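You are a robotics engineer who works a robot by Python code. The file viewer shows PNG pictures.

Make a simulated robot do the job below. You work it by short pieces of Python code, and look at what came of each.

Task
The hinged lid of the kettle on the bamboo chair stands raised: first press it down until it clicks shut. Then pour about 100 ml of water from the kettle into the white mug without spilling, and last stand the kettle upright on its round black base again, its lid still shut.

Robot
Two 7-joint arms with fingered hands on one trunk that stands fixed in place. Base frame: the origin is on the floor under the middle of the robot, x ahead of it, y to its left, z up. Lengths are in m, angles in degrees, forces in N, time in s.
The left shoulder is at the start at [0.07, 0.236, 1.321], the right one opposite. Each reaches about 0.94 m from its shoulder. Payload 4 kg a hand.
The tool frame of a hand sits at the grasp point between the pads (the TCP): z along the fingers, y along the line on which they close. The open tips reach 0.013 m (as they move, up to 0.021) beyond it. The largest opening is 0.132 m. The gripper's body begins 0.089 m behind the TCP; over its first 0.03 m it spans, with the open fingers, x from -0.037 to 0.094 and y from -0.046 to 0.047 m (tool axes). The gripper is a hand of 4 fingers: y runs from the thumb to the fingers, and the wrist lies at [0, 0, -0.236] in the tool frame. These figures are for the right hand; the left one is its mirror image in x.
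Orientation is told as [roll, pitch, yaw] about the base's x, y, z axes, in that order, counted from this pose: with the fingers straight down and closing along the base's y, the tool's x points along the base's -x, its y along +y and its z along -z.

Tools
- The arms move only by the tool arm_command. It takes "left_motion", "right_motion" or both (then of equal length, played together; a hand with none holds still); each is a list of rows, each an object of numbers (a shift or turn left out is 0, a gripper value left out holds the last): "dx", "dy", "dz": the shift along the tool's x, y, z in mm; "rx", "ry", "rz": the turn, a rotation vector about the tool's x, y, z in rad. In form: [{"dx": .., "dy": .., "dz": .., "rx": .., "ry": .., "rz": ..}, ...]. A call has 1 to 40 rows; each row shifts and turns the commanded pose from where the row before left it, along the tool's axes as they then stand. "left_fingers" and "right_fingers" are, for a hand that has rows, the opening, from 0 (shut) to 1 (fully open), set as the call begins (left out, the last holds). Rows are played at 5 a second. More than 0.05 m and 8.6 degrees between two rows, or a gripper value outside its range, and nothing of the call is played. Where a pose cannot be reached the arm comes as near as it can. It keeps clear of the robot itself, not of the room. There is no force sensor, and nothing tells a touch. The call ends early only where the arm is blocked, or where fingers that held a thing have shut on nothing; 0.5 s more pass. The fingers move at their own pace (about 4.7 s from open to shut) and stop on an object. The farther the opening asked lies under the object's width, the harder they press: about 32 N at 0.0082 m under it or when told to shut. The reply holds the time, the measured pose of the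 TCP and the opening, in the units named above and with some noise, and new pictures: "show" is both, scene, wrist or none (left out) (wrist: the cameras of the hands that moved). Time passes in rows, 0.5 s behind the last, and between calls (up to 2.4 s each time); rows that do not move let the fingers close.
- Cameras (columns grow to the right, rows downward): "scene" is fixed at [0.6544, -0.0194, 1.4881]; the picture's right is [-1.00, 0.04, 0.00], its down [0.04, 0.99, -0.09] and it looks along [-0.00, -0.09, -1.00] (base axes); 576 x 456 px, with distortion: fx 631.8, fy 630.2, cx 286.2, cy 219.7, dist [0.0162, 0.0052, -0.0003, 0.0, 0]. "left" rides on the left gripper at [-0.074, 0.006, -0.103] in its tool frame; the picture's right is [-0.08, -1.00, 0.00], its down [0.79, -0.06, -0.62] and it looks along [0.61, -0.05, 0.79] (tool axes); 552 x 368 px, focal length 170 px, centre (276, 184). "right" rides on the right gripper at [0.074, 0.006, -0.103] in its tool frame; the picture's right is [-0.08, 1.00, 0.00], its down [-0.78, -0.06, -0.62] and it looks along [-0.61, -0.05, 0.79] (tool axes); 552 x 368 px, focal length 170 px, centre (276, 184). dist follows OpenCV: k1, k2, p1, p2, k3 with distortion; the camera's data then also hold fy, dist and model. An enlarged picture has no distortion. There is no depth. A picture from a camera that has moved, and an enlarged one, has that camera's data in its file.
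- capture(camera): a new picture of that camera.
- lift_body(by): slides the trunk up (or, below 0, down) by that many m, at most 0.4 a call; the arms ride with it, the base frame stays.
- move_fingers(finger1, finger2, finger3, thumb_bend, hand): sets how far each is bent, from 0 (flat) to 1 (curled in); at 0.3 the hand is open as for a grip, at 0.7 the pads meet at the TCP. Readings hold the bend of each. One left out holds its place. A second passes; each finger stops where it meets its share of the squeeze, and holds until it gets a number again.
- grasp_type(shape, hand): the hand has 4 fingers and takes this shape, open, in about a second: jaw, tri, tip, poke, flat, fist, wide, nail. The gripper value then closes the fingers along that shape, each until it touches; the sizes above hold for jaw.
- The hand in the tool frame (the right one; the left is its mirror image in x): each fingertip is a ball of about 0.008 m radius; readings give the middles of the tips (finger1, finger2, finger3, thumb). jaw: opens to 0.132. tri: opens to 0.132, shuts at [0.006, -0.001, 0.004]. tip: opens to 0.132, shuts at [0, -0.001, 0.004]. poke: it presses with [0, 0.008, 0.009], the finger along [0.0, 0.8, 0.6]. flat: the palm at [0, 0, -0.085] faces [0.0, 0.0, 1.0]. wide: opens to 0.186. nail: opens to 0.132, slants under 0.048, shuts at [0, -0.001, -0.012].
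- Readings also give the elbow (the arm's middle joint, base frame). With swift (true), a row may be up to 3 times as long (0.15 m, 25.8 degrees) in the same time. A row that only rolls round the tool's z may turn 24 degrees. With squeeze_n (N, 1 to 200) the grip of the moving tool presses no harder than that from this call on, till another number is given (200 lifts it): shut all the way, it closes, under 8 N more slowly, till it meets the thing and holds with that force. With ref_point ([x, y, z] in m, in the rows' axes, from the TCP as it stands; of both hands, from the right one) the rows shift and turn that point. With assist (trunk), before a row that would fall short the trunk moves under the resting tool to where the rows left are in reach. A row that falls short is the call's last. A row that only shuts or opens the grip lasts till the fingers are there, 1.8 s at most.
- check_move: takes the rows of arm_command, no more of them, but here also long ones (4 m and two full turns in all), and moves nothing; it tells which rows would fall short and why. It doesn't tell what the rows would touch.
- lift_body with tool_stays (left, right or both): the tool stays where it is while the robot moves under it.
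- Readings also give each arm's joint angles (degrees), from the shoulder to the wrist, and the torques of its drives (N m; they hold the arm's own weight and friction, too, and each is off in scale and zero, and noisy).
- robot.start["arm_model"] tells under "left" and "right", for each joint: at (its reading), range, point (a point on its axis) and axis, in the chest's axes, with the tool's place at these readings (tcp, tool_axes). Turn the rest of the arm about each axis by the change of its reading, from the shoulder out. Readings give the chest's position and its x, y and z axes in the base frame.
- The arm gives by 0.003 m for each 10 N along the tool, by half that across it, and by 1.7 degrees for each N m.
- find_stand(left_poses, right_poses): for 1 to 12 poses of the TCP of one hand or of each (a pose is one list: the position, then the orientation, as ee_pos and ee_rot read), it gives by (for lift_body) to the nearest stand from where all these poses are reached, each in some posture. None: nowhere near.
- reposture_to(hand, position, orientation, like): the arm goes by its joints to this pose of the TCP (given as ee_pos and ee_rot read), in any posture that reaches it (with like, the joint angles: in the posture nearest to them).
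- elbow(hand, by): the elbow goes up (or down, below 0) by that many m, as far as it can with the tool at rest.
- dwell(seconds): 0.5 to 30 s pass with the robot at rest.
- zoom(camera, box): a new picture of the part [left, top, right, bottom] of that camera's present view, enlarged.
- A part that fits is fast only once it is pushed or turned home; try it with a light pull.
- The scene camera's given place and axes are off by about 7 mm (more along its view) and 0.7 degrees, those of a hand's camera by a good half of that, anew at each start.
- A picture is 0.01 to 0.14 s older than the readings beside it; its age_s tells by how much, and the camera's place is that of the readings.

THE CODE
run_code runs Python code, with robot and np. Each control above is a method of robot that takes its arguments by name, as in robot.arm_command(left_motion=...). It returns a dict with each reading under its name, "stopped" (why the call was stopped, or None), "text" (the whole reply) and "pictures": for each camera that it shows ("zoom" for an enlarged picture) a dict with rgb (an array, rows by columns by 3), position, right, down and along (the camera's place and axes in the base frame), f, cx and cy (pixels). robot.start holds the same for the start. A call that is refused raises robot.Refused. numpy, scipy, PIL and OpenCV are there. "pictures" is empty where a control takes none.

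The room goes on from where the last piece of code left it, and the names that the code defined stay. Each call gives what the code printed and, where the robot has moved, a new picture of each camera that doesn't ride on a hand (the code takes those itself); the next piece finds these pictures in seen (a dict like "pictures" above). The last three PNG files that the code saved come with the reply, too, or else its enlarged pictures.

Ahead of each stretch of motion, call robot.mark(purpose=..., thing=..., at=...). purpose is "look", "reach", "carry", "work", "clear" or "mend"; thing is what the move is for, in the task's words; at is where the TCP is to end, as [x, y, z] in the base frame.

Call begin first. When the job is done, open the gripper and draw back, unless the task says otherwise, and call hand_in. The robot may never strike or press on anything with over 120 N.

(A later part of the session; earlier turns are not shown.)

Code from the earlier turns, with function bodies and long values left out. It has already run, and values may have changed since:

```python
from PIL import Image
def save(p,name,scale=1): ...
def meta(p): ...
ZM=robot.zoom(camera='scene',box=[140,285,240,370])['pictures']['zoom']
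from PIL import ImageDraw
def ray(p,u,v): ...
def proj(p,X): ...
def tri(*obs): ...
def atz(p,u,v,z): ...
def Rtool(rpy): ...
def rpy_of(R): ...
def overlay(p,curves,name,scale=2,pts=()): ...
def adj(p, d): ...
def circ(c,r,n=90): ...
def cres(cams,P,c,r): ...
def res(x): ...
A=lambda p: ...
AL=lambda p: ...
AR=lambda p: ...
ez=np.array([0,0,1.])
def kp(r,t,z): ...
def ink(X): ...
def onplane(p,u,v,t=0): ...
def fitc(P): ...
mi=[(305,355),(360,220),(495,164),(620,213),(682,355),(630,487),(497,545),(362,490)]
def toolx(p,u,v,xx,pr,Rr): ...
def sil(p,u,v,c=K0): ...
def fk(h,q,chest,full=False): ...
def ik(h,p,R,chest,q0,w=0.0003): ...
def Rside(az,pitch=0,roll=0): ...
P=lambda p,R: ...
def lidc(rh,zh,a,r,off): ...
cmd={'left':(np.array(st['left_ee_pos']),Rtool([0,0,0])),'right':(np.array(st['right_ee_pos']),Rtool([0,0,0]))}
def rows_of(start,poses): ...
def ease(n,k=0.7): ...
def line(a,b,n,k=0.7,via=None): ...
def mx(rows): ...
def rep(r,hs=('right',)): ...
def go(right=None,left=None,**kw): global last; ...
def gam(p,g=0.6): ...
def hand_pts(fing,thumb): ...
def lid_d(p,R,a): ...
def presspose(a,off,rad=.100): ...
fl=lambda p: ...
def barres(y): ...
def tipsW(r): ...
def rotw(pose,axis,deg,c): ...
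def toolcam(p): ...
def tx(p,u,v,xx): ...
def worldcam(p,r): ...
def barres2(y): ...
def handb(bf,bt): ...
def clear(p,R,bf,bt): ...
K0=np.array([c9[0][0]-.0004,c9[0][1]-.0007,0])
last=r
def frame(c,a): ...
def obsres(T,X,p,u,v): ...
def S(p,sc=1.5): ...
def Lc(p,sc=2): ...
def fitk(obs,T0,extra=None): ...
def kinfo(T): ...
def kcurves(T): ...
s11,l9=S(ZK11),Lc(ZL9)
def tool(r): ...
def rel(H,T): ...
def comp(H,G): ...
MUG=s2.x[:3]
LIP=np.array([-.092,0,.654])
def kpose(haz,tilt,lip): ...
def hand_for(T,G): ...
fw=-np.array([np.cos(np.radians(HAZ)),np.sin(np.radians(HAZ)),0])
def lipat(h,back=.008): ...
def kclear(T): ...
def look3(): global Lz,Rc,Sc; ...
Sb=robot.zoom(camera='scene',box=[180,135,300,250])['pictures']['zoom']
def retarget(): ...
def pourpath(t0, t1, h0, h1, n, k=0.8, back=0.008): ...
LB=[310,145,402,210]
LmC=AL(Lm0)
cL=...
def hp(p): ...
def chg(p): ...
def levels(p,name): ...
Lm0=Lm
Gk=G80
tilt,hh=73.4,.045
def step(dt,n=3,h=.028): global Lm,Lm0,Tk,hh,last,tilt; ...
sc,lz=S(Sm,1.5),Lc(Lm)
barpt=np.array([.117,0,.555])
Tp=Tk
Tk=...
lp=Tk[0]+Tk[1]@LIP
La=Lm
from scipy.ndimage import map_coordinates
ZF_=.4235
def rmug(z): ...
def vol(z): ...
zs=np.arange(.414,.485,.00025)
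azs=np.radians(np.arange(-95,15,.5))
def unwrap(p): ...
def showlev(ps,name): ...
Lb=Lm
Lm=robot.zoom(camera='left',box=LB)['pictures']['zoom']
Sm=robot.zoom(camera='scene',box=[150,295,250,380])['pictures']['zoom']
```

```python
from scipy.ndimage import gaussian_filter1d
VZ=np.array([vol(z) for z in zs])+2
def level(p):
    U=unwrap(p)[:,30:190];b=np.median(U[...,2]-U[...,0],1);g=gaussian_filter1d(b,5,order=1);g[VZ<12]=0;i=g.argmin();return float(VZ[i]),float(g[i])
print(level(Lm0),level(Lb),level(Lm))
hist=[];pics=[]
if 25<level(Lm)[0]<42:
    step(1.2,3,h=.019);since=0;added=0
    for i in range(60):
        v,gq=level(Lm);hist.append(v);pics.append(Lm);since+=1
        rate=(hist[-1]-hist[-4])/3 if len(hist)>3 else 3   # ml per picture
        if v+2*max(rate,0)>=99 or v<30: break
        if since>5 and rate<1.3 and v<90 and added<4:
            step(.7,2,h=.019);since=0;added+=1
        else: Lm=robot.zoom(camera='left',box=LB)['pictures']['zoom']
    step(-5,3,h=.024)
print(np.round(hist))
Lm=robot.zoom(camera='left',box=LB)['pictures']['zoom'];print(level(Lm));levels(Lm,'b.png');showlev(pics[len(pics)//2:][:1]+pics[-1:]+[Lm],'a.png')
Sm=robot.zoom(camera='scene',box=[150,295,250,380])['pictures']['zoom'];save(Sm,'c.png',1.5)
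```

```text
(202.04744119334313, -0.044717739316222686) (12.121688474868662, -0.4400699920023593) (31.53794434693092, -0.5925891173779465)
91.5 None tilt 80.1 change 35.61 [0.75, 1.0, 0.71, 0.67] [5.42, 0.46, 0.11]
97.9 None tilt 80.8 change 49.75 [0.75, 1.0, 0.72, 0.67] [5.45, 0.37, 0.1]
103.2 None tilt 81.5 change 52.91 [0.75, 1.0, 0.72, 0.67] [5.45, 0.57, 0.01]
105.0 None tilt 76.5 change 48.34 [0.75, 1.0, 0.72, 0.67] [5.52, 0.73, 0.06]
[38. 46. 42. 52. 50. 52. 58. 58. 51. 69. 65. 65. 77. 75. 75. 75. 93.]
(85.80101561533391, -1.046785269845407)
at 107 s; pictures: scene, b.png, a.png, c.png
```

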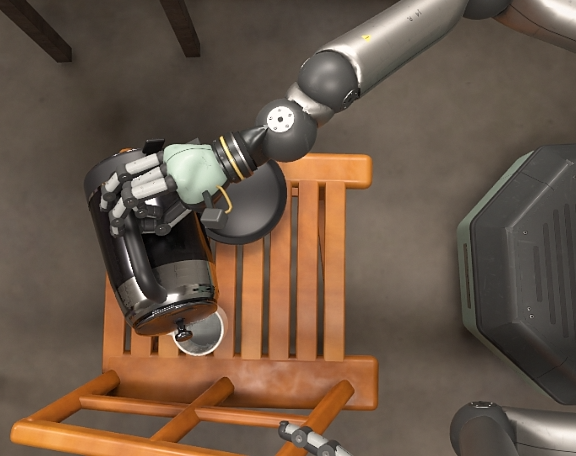

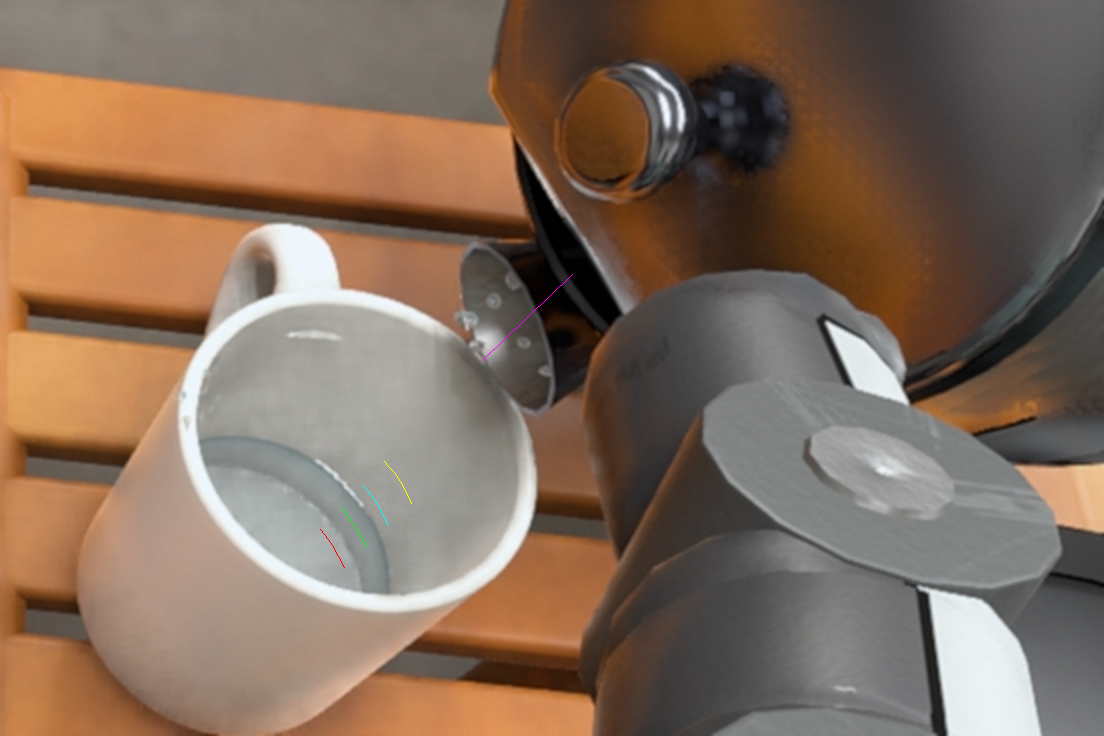

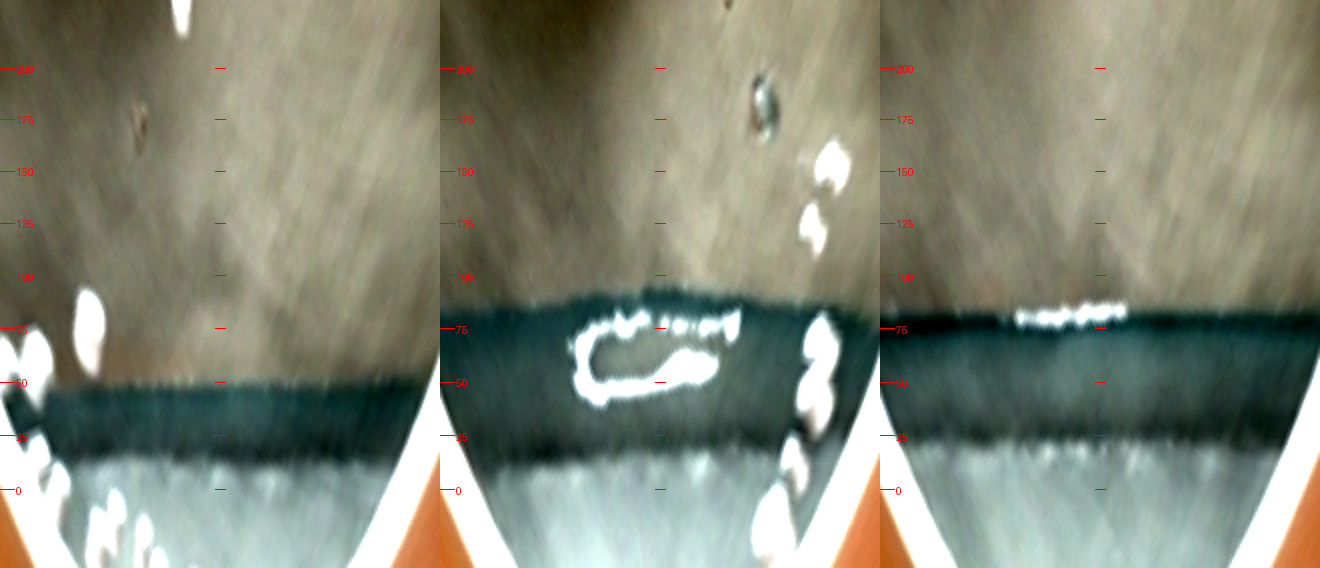

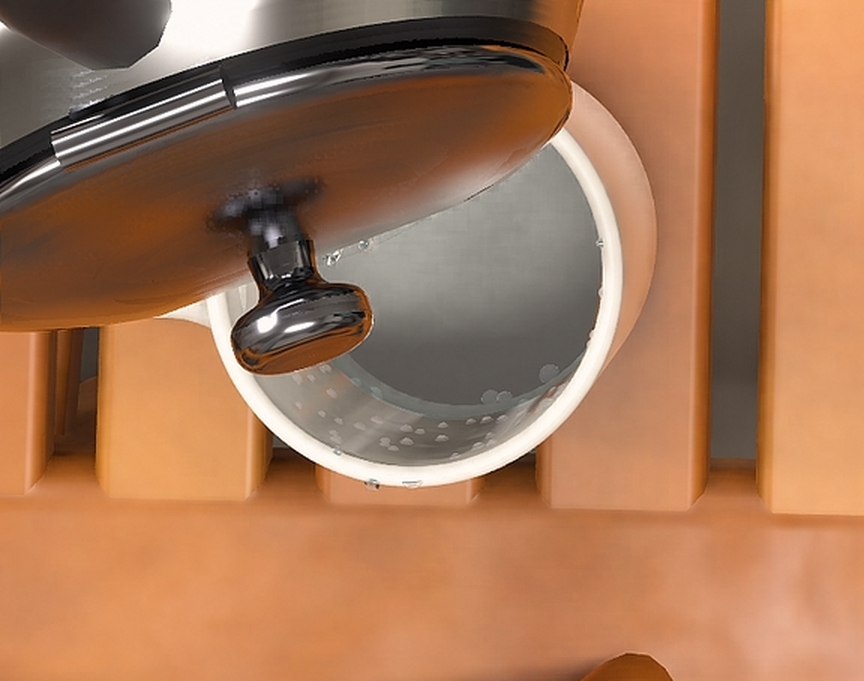

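```python
Lm=robot.zoom(camera='left',box=LB)['pictures']['zoom'];v0=level(Lm)[0];print('calm',v0)
BACK=.022
step(5.1,10,h=.015)
hist=[];pics=[]
for i in range(12):
    hist.append(level(Lm)[0]);pics.append(Lm)
    n=np.arange(len(hist))+1.0;rate=(n@(np.array(hist)-v0)+8*2.4)/(n@n+8)
    if v0+rate*(n[-1]+1.3)>=102.5: break
    Lm=robot.zoom(camera='left',box=LB)['pictures']['zoom']
step(-5,4,h=.022)
print(np.round(hist),rate)
Sm=robot.zoom(camera='scene',box=[150,295,250,380])['pictures']['zoom'];save(Sm,'c.png',1.5)
Lm=robot.zoom(camera='left',box=LB)['pictures']['zoom'];print(level(Lm));levels(Lm,'b.png');showlev(pics[len(pics)//2:][:1]+pics[-1:]+[Lm],'a.png')
```

```text
calm 85.80101561533391
109.2 None tilt 81.6 change 20.2 [0.75, 1.0, 0.72, 0.67] [5.28, 0.45, 0.05]
112.8 None tilt 76.6 change 29.28 [0.75, 1.0, 0.72, 0.67] [5.34, 0.78, 0.08]
[94. 95. 95. 96. 96.] 2.6751360384918037
(89.5779298983257, -1.0914909417007108)
at 114 s; pictures: scene, c.png, b.png, a.png
```

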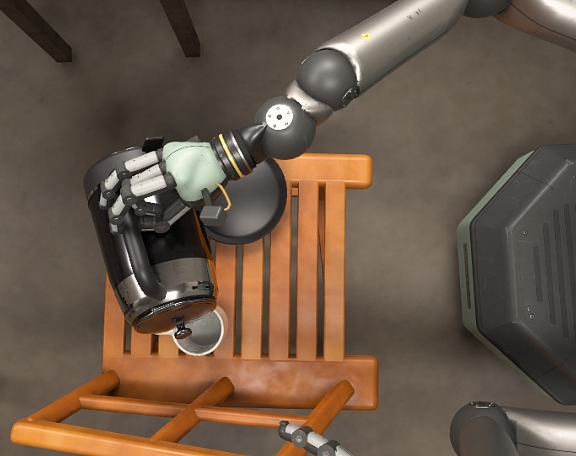

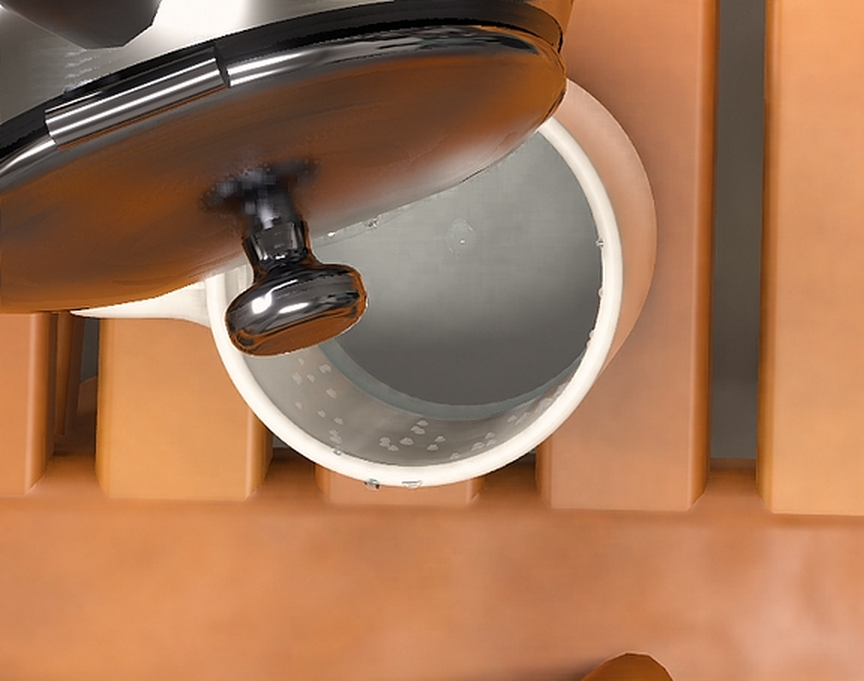

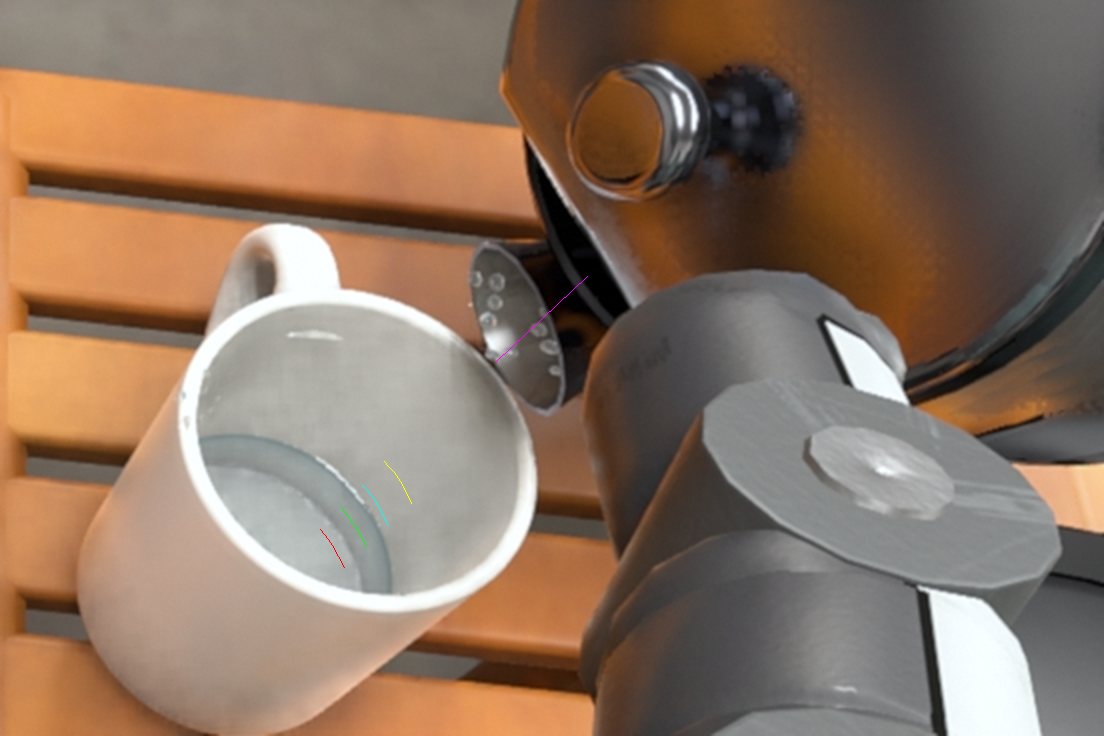

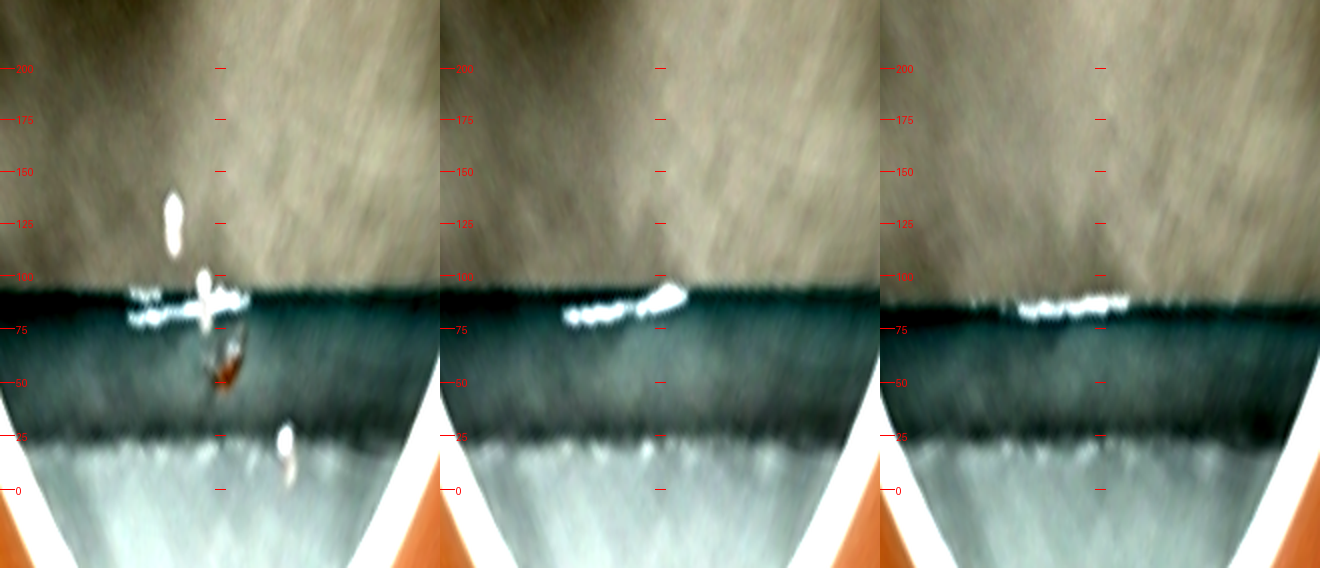

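```python
Lm=robot.zoom(camera='left',box=LB)['pictures']['zoom'];print(level(Lm))
Sm=robot.zoom(camera='scene',box=[152,300,248,376])['pictures']['zoom'];SmC=A(Sm)
cS,rS=fitc([atz(A(ZM),u/1.5,v/1.5,.511) for u,v in mi])
def unwrapS(p,cam):
    a=np.radians(np.arange(40,125,.4));Zg,Ag=np.meshgrid(zs,a,indexing='ij');X=np.stack([cS[0]+rmug(Zg)*np.cos(Ag),cS[1]+rmug(Zg)*np.sin(Ag),Zg],-1).reshape(-1,3);uv=proj(cam,X)-.5
    return np.stack([map_coordinates(p['rgb'][...,c].astype(float),[uv[:,1],uv[:,0]],order=1).reshape(Zg.shape) for c in range(3)],-1)
ims=[]
for p in (ZM,Sm):
    U=unwrapS(p,A(p));V=np.clip((U-np.median(U))*3+128,0,255).astype('uint8')[::-1];im=Image.fromarray(V).resize((V.shape[1]*2,V.shape[0]*2));d=ImageDraw.Draw(im)
    for v in range(0,201,25):
        y=(zs[-1]-np.interp(v,VZ,zs))/.00025*2;d.line([0,y,14,y],fill='red');d.line([205,y,215,y],fill='red');d.text((16,y-5),str(v),fill='red')
    ims.append(np.array(im))
Image.fromarray(np.concatenate(ims,1)).save('a.png');save(Sm,'b.png',2)
```

```text
(89.5779298983257, -1.0388926560040868)
at 114 s; pictures: a.png, b.png
```

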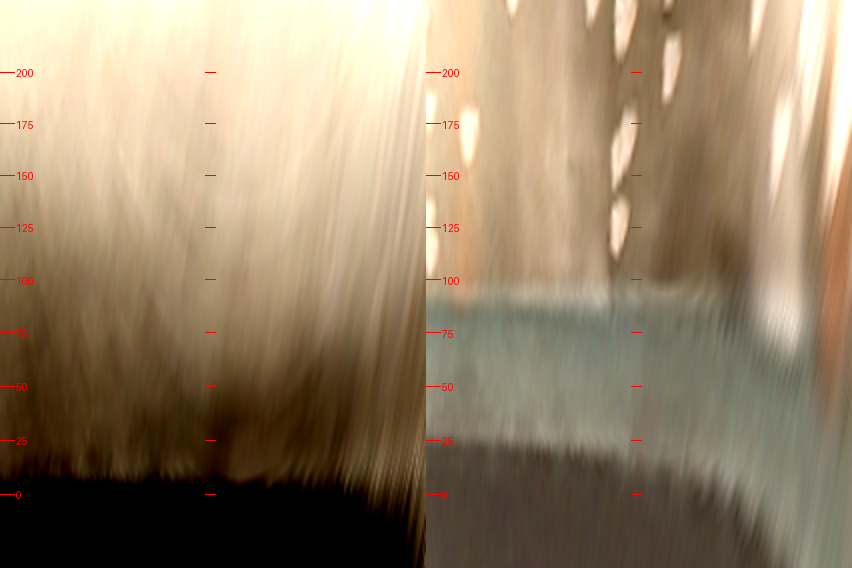

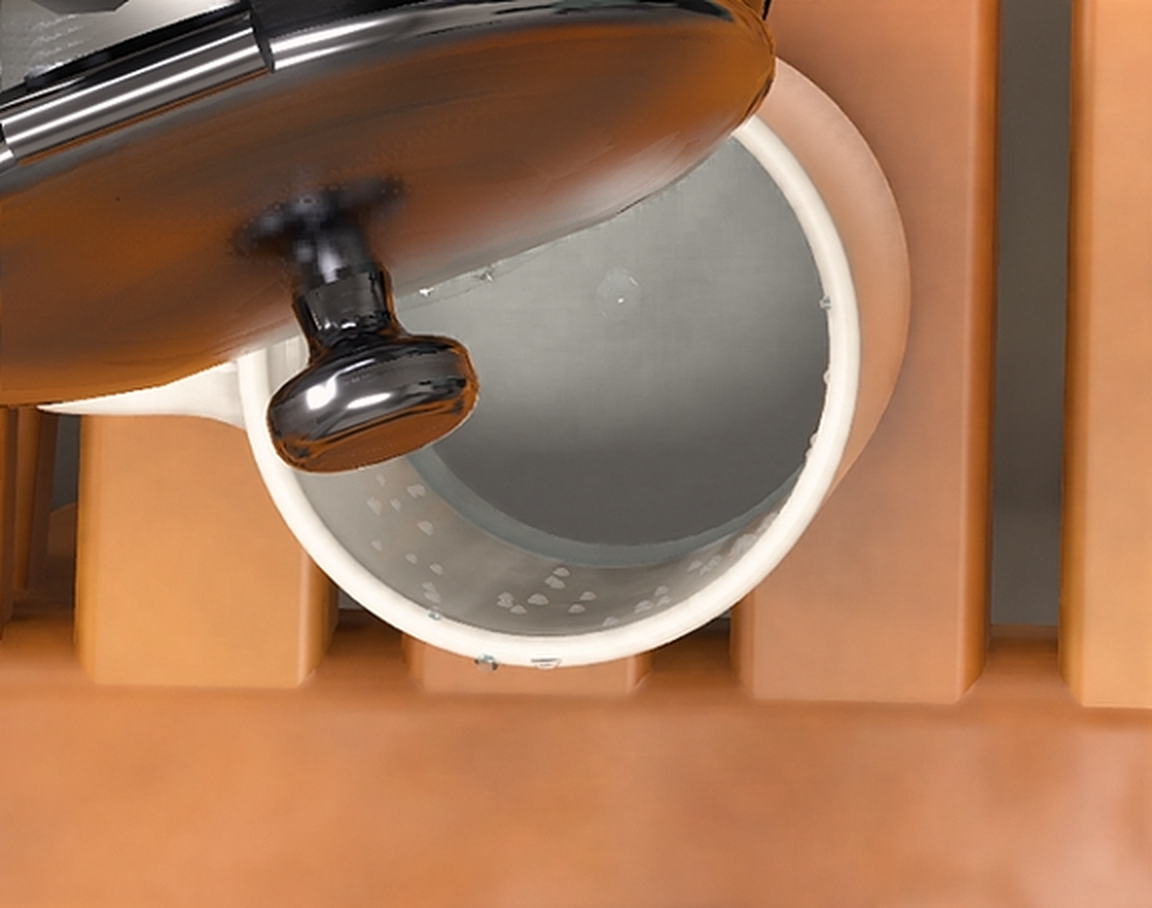

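```python
BACK=.021
step(82.6-tilt,12,h=.015)
hist=[];pics=[]
for i in range(15):
    hist.append(level(Lm)[0]);pics.append(Lm)
    if len(hist)>=4 and np.mean(hist[-3:])>=105.5: break
    Lm=robot.zoom(camera='left',box=LB)['pictures']['zoom']
step(-6,4,h=.024)
print(np.round(hist))
Sm=robot.zoom(camera='scene',box=[150,295,250,380])['pictures']['zoom'];save(Sm,'c.png',1.5)
Lm=robot.zoom(camera='left',box=LB)['pictures']['zoom'];print(level(Lm));levels(Lm,'b.png');showlev(pics[len(pics)//2:][:1]+pics[-1:]+[Lm],'a.png')
```

```text
117.1 None tilt 82.6 change 38.93 [0.75, 1.0, 0.72, 0.67] [5.48, 0.42, -0.08]
121.7 None tilt 76.6 change 39.95 [0.75, 1.0, 0.72, 0.67] [5.45, 0.61, 0.13]
[ 97. 104. 105. 106. 108.]
(104.73045001972883, -1.1598954406321236)
at 123 s; pictures: scene, c.png, b.png, a.png
```

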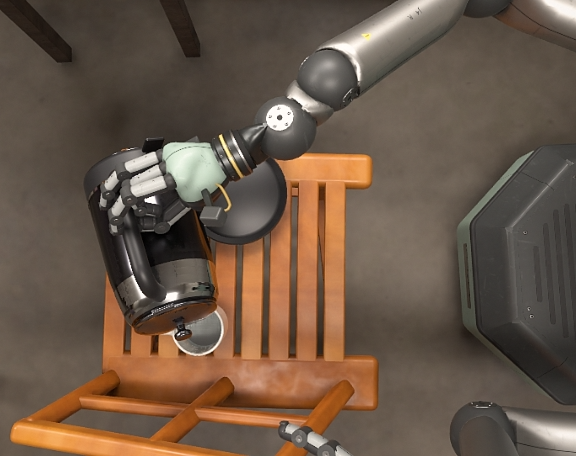

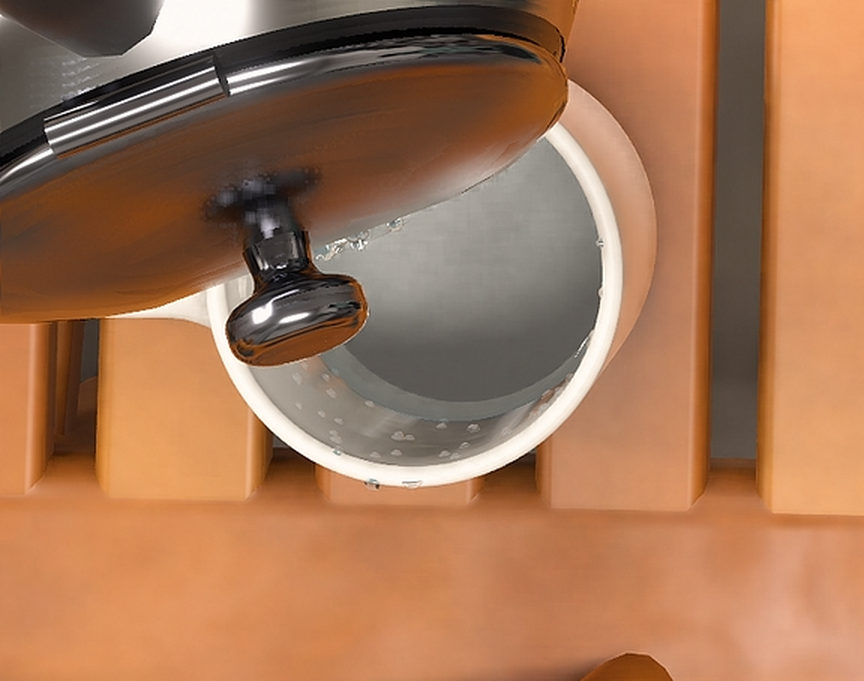

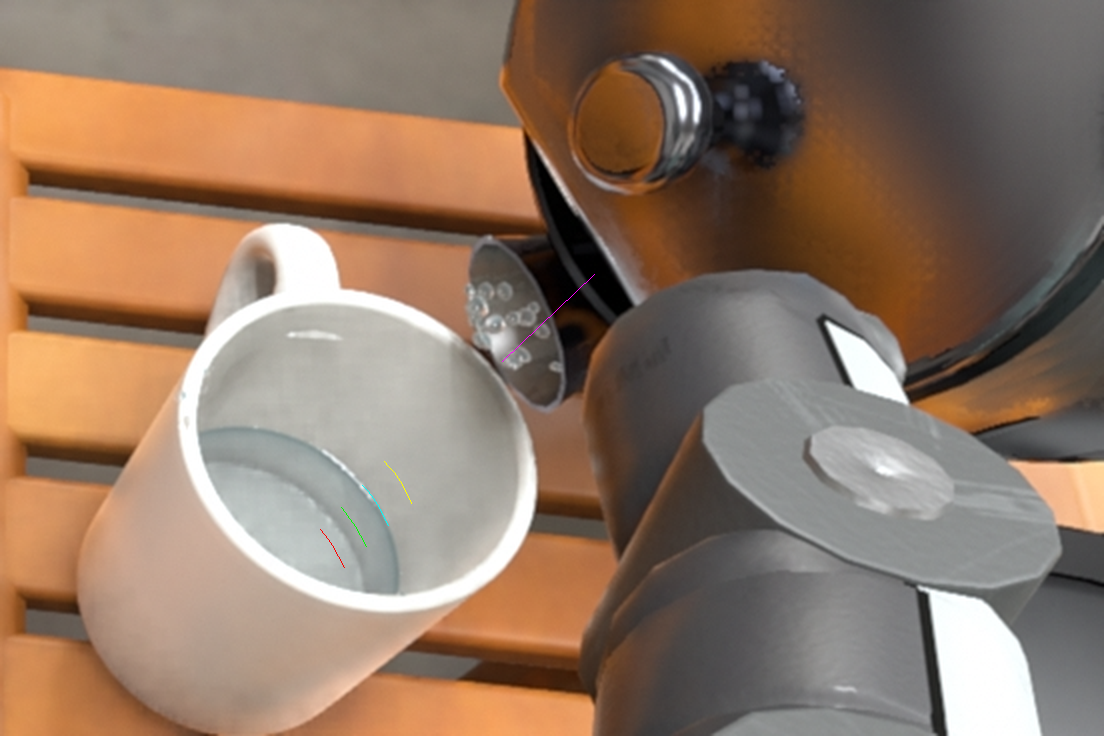

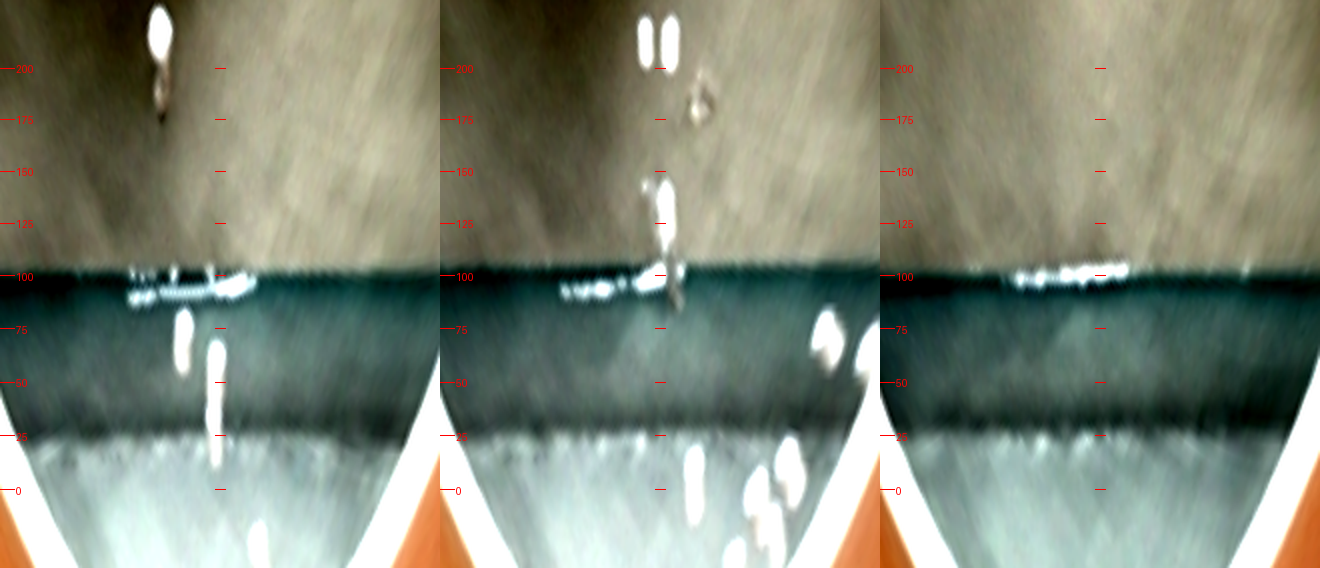

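```python
bo=[('s',Sb,u/1.5,v/1.5) for u,v in [(430,85),(530,113),(620,190),(671,340),(640,470),(550,570),(420,610),(300,588),(220,535)]]
for z in (.43,.435,.44): print(z,fitc([atz(A(Sb),u,v,z) for _,_,u,v in bo]))
print('outer',fitc([atz(A(Sb),u/1.5,v/1.5,.425) for u,v in [(470,48),(600,105),(680,210),(711,350),(670,505),(570,610),(430,650),(290,622)]]))
BASE=np.r_[fitc([atz(A(Sb),u,v,.437) for _,_,u,v in bo])[0],0]
Gup=rel((np.array([0.8347,-0.2166,0.5708]),Rtool([-90.9,65.5,150.1])),fitk([('knob',s11(520,390)),('knob',l9(1047,350)),('h-',s11(358,237)),('h+',s11(313,308)),('h-',l9(1030,248)),('h+',l9(926,208)),('c-',s11(661,361)),('c+',s11(551,537)),('spout',s11(683,504)),('spout',l9(851,544))],frame(K0,-34.2)))
Tend=frame(BASE+ez*.035,-42)
Hend=hand_for(Tend,Gup);Hend=rotw(Hend,Tend[1][:,1],-3,Hend[0])
up1=pourpath(tilt,60,hh,.07,8,k=0,back=.012)
H0=cmd['right'];Hm=up1[-1]
backp=line(H0,Hend,34,k=.9,via=[H0[0]+(Hm[0]-H0[0])*1.5+[0,0,.01],Hend[0]+[.03,.01,.07]])
for G in (Gk,Gup): print([tuple(map(float,kclear(comp(p,G)))) for p in backp[1::3]])
rows=rows_of(cmd['right'],backp);print(Hend[0],mx(rows))
print(robot.check_move(right_motion=rows_of(cmd['right'],backp+[hand_for(frame(BASE,-42),Gup)]))['text'])
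```

```text
0.43 (array([ 0.7373, -0.1583]), np.float64(0.07572620735155873))
0.435 (array([ 0.7369, -0.1576]), np.float64(0.07536877592428656))
0.44 (array([ 0.7365, -0.157 ]), np.float64(0.0750113444970157))
outer (array([ 0.7367, -0.1592]), np.float64(0.08762299865180527))
fit max res 0.0014
[(0.501, 0.023, 76.0), (0.497, 0.034, 72.0), (0.492, 0.051, 65.0), (0.486, 0.072, 57.0), (0.48, 0.083, 47.0), (0.476, 0.092, 37.0), (0.475, 0.099, 26.0), (0.477, 0.105, 16.0), (0.48, 0.11, 8.0), (0.481, 0.114, 4.0), (0.478, 0.116, 5.0)]
[(0.51, 0.007, 83.0), (0.505, 0.013, 79.0), (0.496, 0.027, 73.0), (0.485, 0.047, 65.0), (0.474, 0.073, 55.0), (0.464, 0.087, 44.0), (0.459, 0.095, 33.0), (0.457, 0.101, 23.0), (0.458, 0.105, 15.0), (0.46, 0.108, 8.0), (0.462, 0.109, 4.0)]
[ 0.8323 -0.2274  0.5861] (np.float64(9.530588036915956), np.float64(3.805170958296912))
every row is in reach
right fingertips at the last pose, as now bent (base frame): [[0.84, -0.237, 0.57], [0.788, -0.254, 0.559], [0.829, -0.218, 0.529], [0.824, -0.216, 0.559]]
at 123 s; pictures: scene
```

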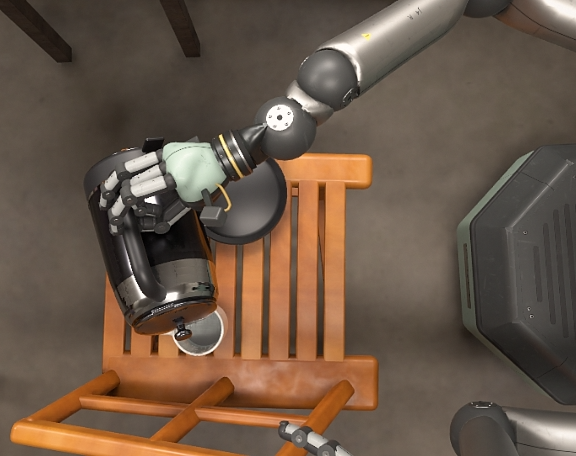

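```python
Hend=(Hend[0]+ez*.010,Hend[1])
backp=line(H0,Hend,34,k=.9,via=[H0[0]+(Hm[0]-H0[0])*1.5+[0,0,.02],Hend[0]+[.03,.01,.075]])
robot.mark(purpose='carry',thing='kettle onto its base',at=fl(hand_for(frame(BASE,-42),Gup)[0]))
r=go(right=backp)
Tk=comp(tool(r),Gup);kinfo(Tk)
R16=robot.capture(camera='right')['pictures']['right'];overlay(gam(worldcam(R16,last),.7),kcurves(Tk),'a.png',2)
ZK13=robot.zoom(camera='scene',box=[120,85,310,255])['pictures']['zoom'];save(gam(ZK13,.8),'b.png',1.5)
ZL11=robot.zoom(camera='left',box=[380,110,552,270])['pictures']['zoom'];overlay(gam(AL(ZL11)),kcurves(Tk)[1:3],'c.png',2)
```

```text
t 130.7 stopped None chest [0.0034, 0.0008, 0.7003]
{'ee_pos': [0.8318, -0.2276, 0.5949], 'ee_rot': [-97.5, 62.9, 137.8], 'finger_gap': 0.0118, 'shape': 'fingers', 'bend': [0.78, 1.0, 0.68, 0.37], 'fingertips': [[0.0223, -0.0055, -0.0066], [-0.0001, -0.0216, -0.0489], [-0.0236, 0.0123, 0.004], [-0.0001, -0.0149, 0.0035]], 'joint angles': [65.4, 33.6, -36.1, 43.1, -48.7, 37.3, 153.2], 'joint torques': [31.79, 3.62, 10.65, 8.95, 2.49, 3.14, 1.16], 'elbow': [0.3559, -0.4121, 0.5945]}
right err mm [-0.4942 -0.2134 -1.1571] deg [-0.1508 -0.1391  0.0053]
tilt 3.2 side lean -0.0 handle az -42.0 bottom c [ 0.7411 -0.1621  0.4724] front edge [ 0.6855 -0.112   0.4682] lip [ 0.666  -0.0944  0.6861]
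at 131 s; pictures: scene, a.png, b.png, c.png
```

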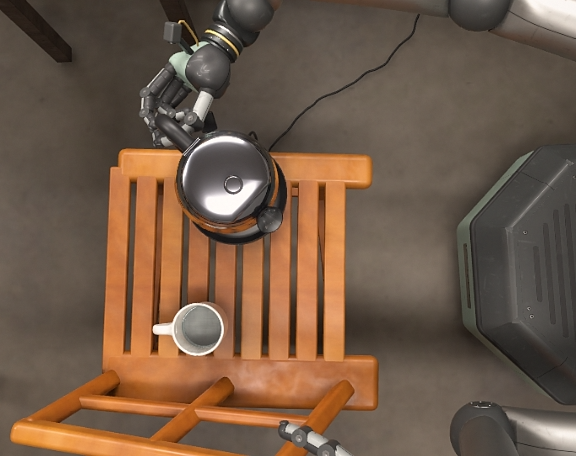

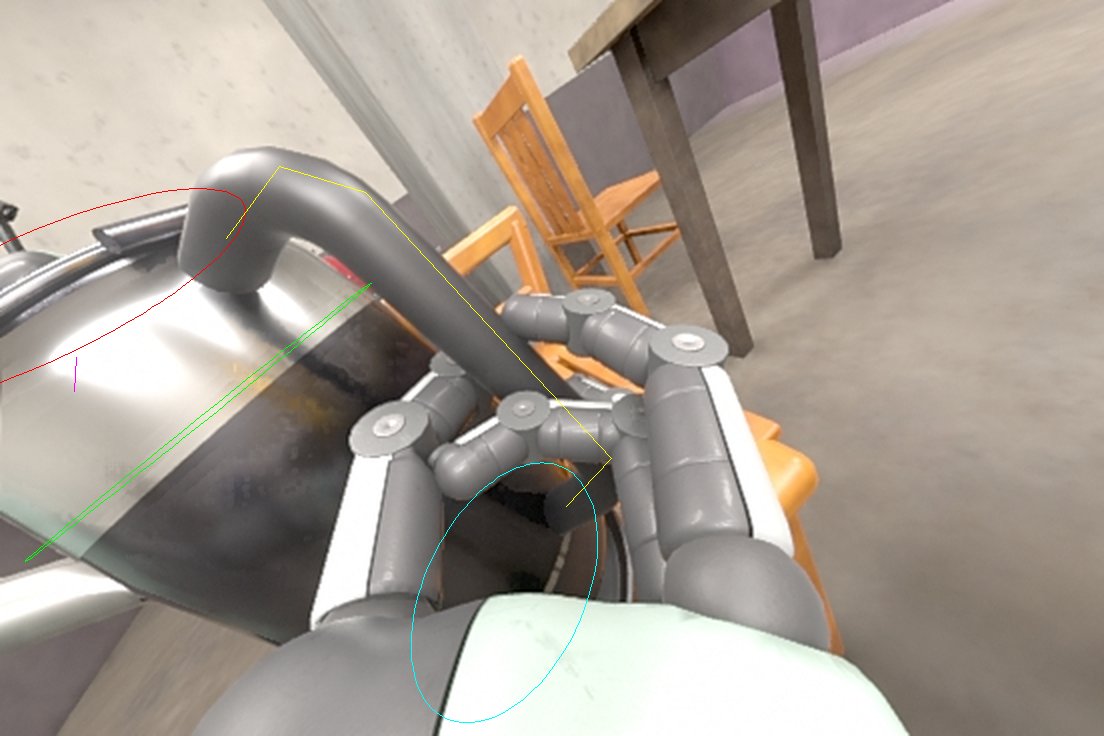

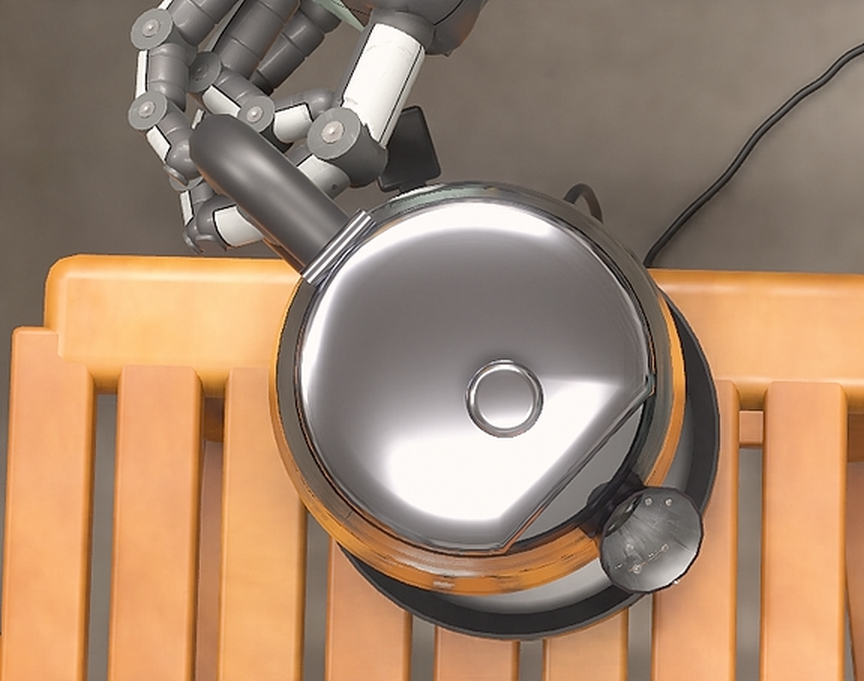

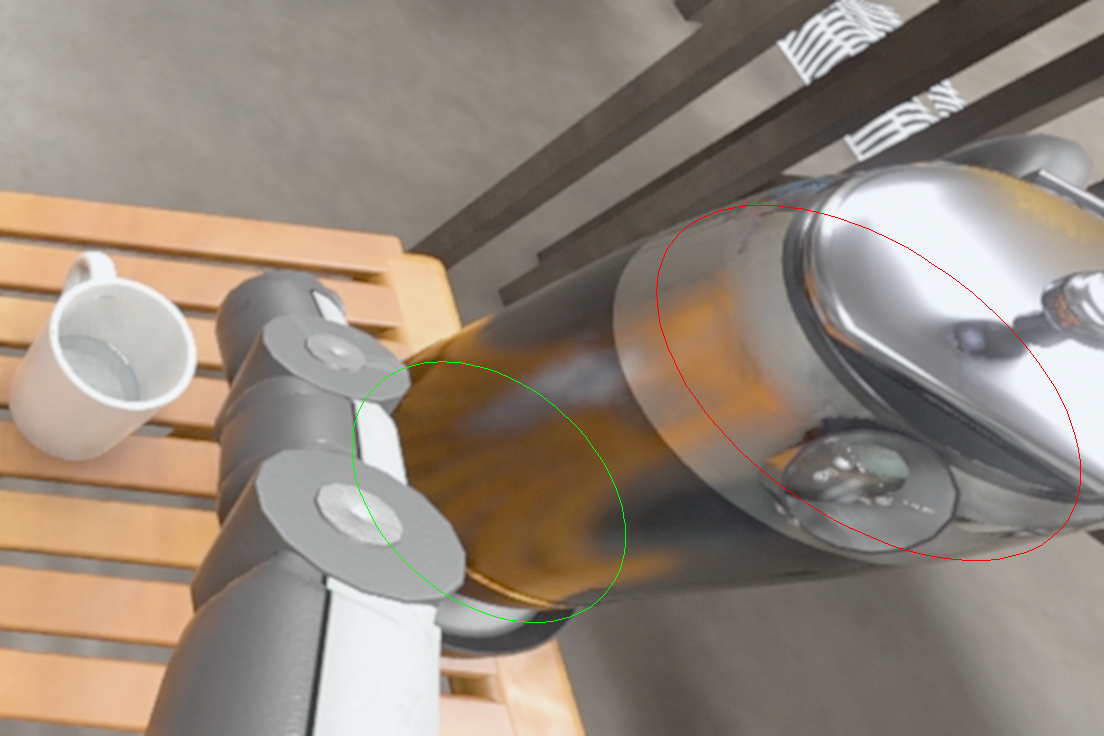

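```python
s13,l11=S(ZK13),Lc(ZL11);W16=worldcam(R16,last)
bandL=[(AL(ZL11),u/2,v/2) for u,v in [(628,262),(613,320),(630,385),(680,455),(750,512)]]+[(W16,u/2,v/2) for u,v in [(90,548),(220,420),(360,306)]]
def bandres(T,B):
    out=[];C=T[0]+circ([0,0,.609],.070,721)@T[1].T
    for p,u,v in B:
        vis=((np.array(p['position'])-C)*(C-C.mean(0))).sum(1)>-0.002
        uv=proj(p,C);dd=((uv-[u,v])**2).sum(1)+1e9*~vis;i=min(dd.argmin(),719);t=uv[i+1]-uv[i];t/=np.linalg.norm(t);e=np.array([u,v])-uv[i]
        out.append((t[0]*e[1]-t[1]*e[0])/p['f']*((C[i]-p['position'])@p['along']))
    return out
ob=[('knob',s13(505,398)),('h-',s13(363,215)),('h+',s13(308,278)),('h+',l11(1034,174)),('h-',(W16,103/2,241/2)),('c-',s13(654,385)),('c+',s13(506,551)),('spout',s13(651,539)),('spout',l11(869,491))]
Tk=fitk(ob,Tk);kinfo(Tk);Tk=fitk(ob,Tk,extra=lambda T:bandres(T,bandL));kinfo(Tk)
Gd=rel(tool(last),Tk)
overlay(gam(W16,.7),kcurves(Tk),'a.png',2);overlay(gam(AL(ZL11)),kcurves(Tk)[1:3],'c.png',2)
cmd['right']=tool(last)
for haz in (-42,-46):
    Hd=hand_for(frame(BASE,haz),Gd);print(Hd[0],rpy_of(Hd[1]),robot.check_move(right_motion=rows_of(cmd['right'],line(cmd['right'],Hd,8)))['text'])
    print(ik('right',*Hd,np.array([.004,0,.70]),np.array(last['right_joint angles'])))
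```

```text
fit max res 0.0025
tilt 6.9 side lean 3.2 handle az -44.4 bottom c [ 0.7551 -0.1516  0.4639] front edge [ 0.7021 -0.0992  0.4559] lip [ 0.6671 -0.0819  0.6719]
fit max res 0.0042
tilt 6.4 side lean 0.3 handle az -44.7 bottom c [ 0.7479 -0.1606  0.4645] front edge [ 0.6949 -0.1081  0.4562] lip [ 0.6669 -0.0822  0.6723]
[ 0.8344 -0.229   0.5527] [-97.4001  56.5408 140.5896] every row is in reach
right fingertips at the last pose, as now bent (base frame): [[0.838, -0.239, 0.575], [0.792, -0.259, 0.562], [0.836, -0.221, 0.528], [0.827, -0.219, 0.561]]
(array([ 70.7532,  29.6055, -53.7849,  26.8733, -40.7379,  55.0407, 161.0831]), np.float64(0.0007145879018398182))
[ 0.8292 -0.2357  0.5527] [-97.4001  56.5408 136.5896] every row is in reach
right fingertips at the last pose, as now bent (base frame): [[0.832, -0.246, 0.575], [0.785, -0.263, 0.562], [0.832, -0.228, 0.528], [0.823, -0.225, 0.562]]
(array([ 62.4979,  32.0114, -35.9844,  37.7897, -47.6139,  40.6009, 154.6028]), np.float64(6.202906949967999e-05))
at 131 s; pictures: scene, a.png, c.png
```

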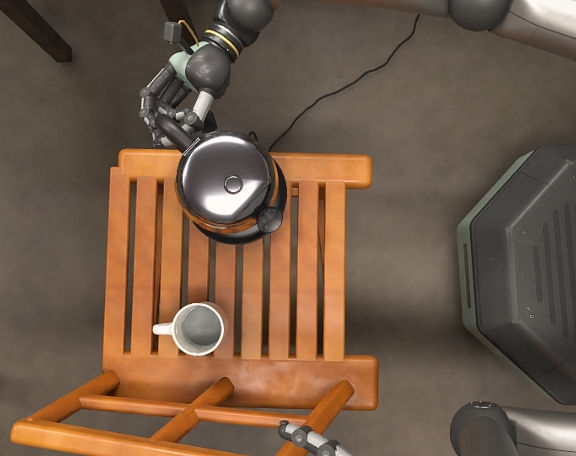

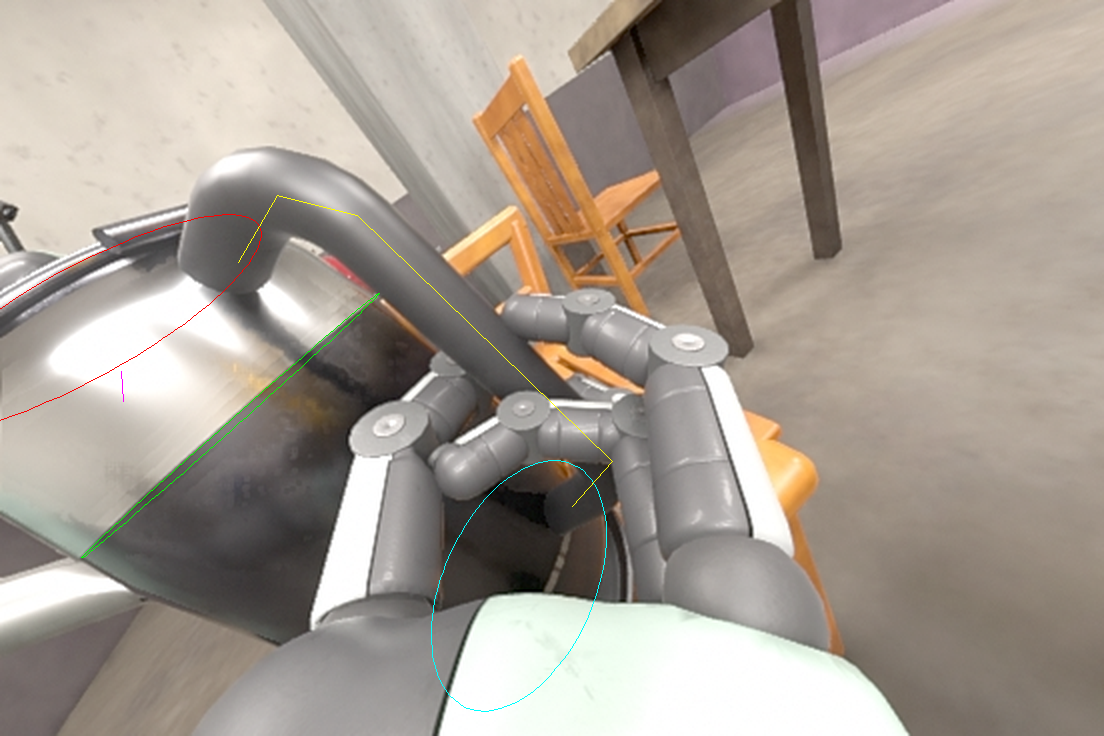

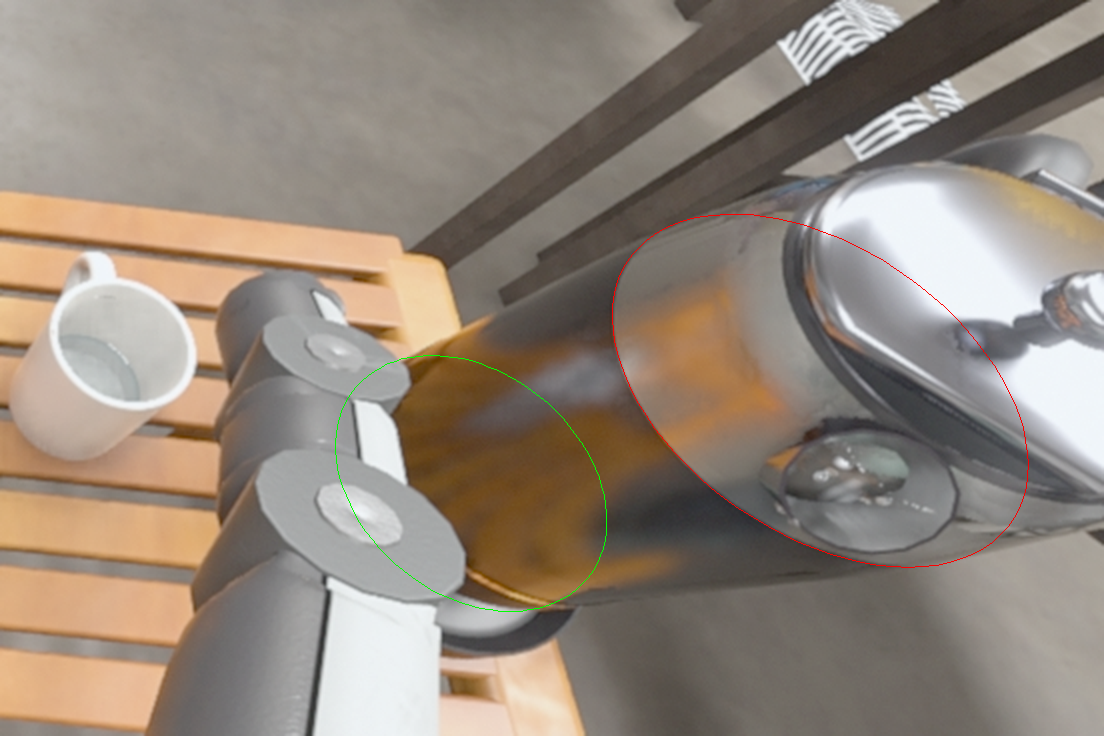

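```python
ZL12=robot.zoom(camera='left',box=[385,205,475,265])['pictures']['zoom'];save(gam(ZL12,.5),'a.png',2)
ZR16=robot.zoom(camera='right',box=[230,230,340,310])['pictures']['zoom'];save(gam(ZR16,.5),'b.png',2)
save(gam(R16,.55),'c.png',2)
```

```text
at 131 s; pictures: a.png, b.png, c.png
```

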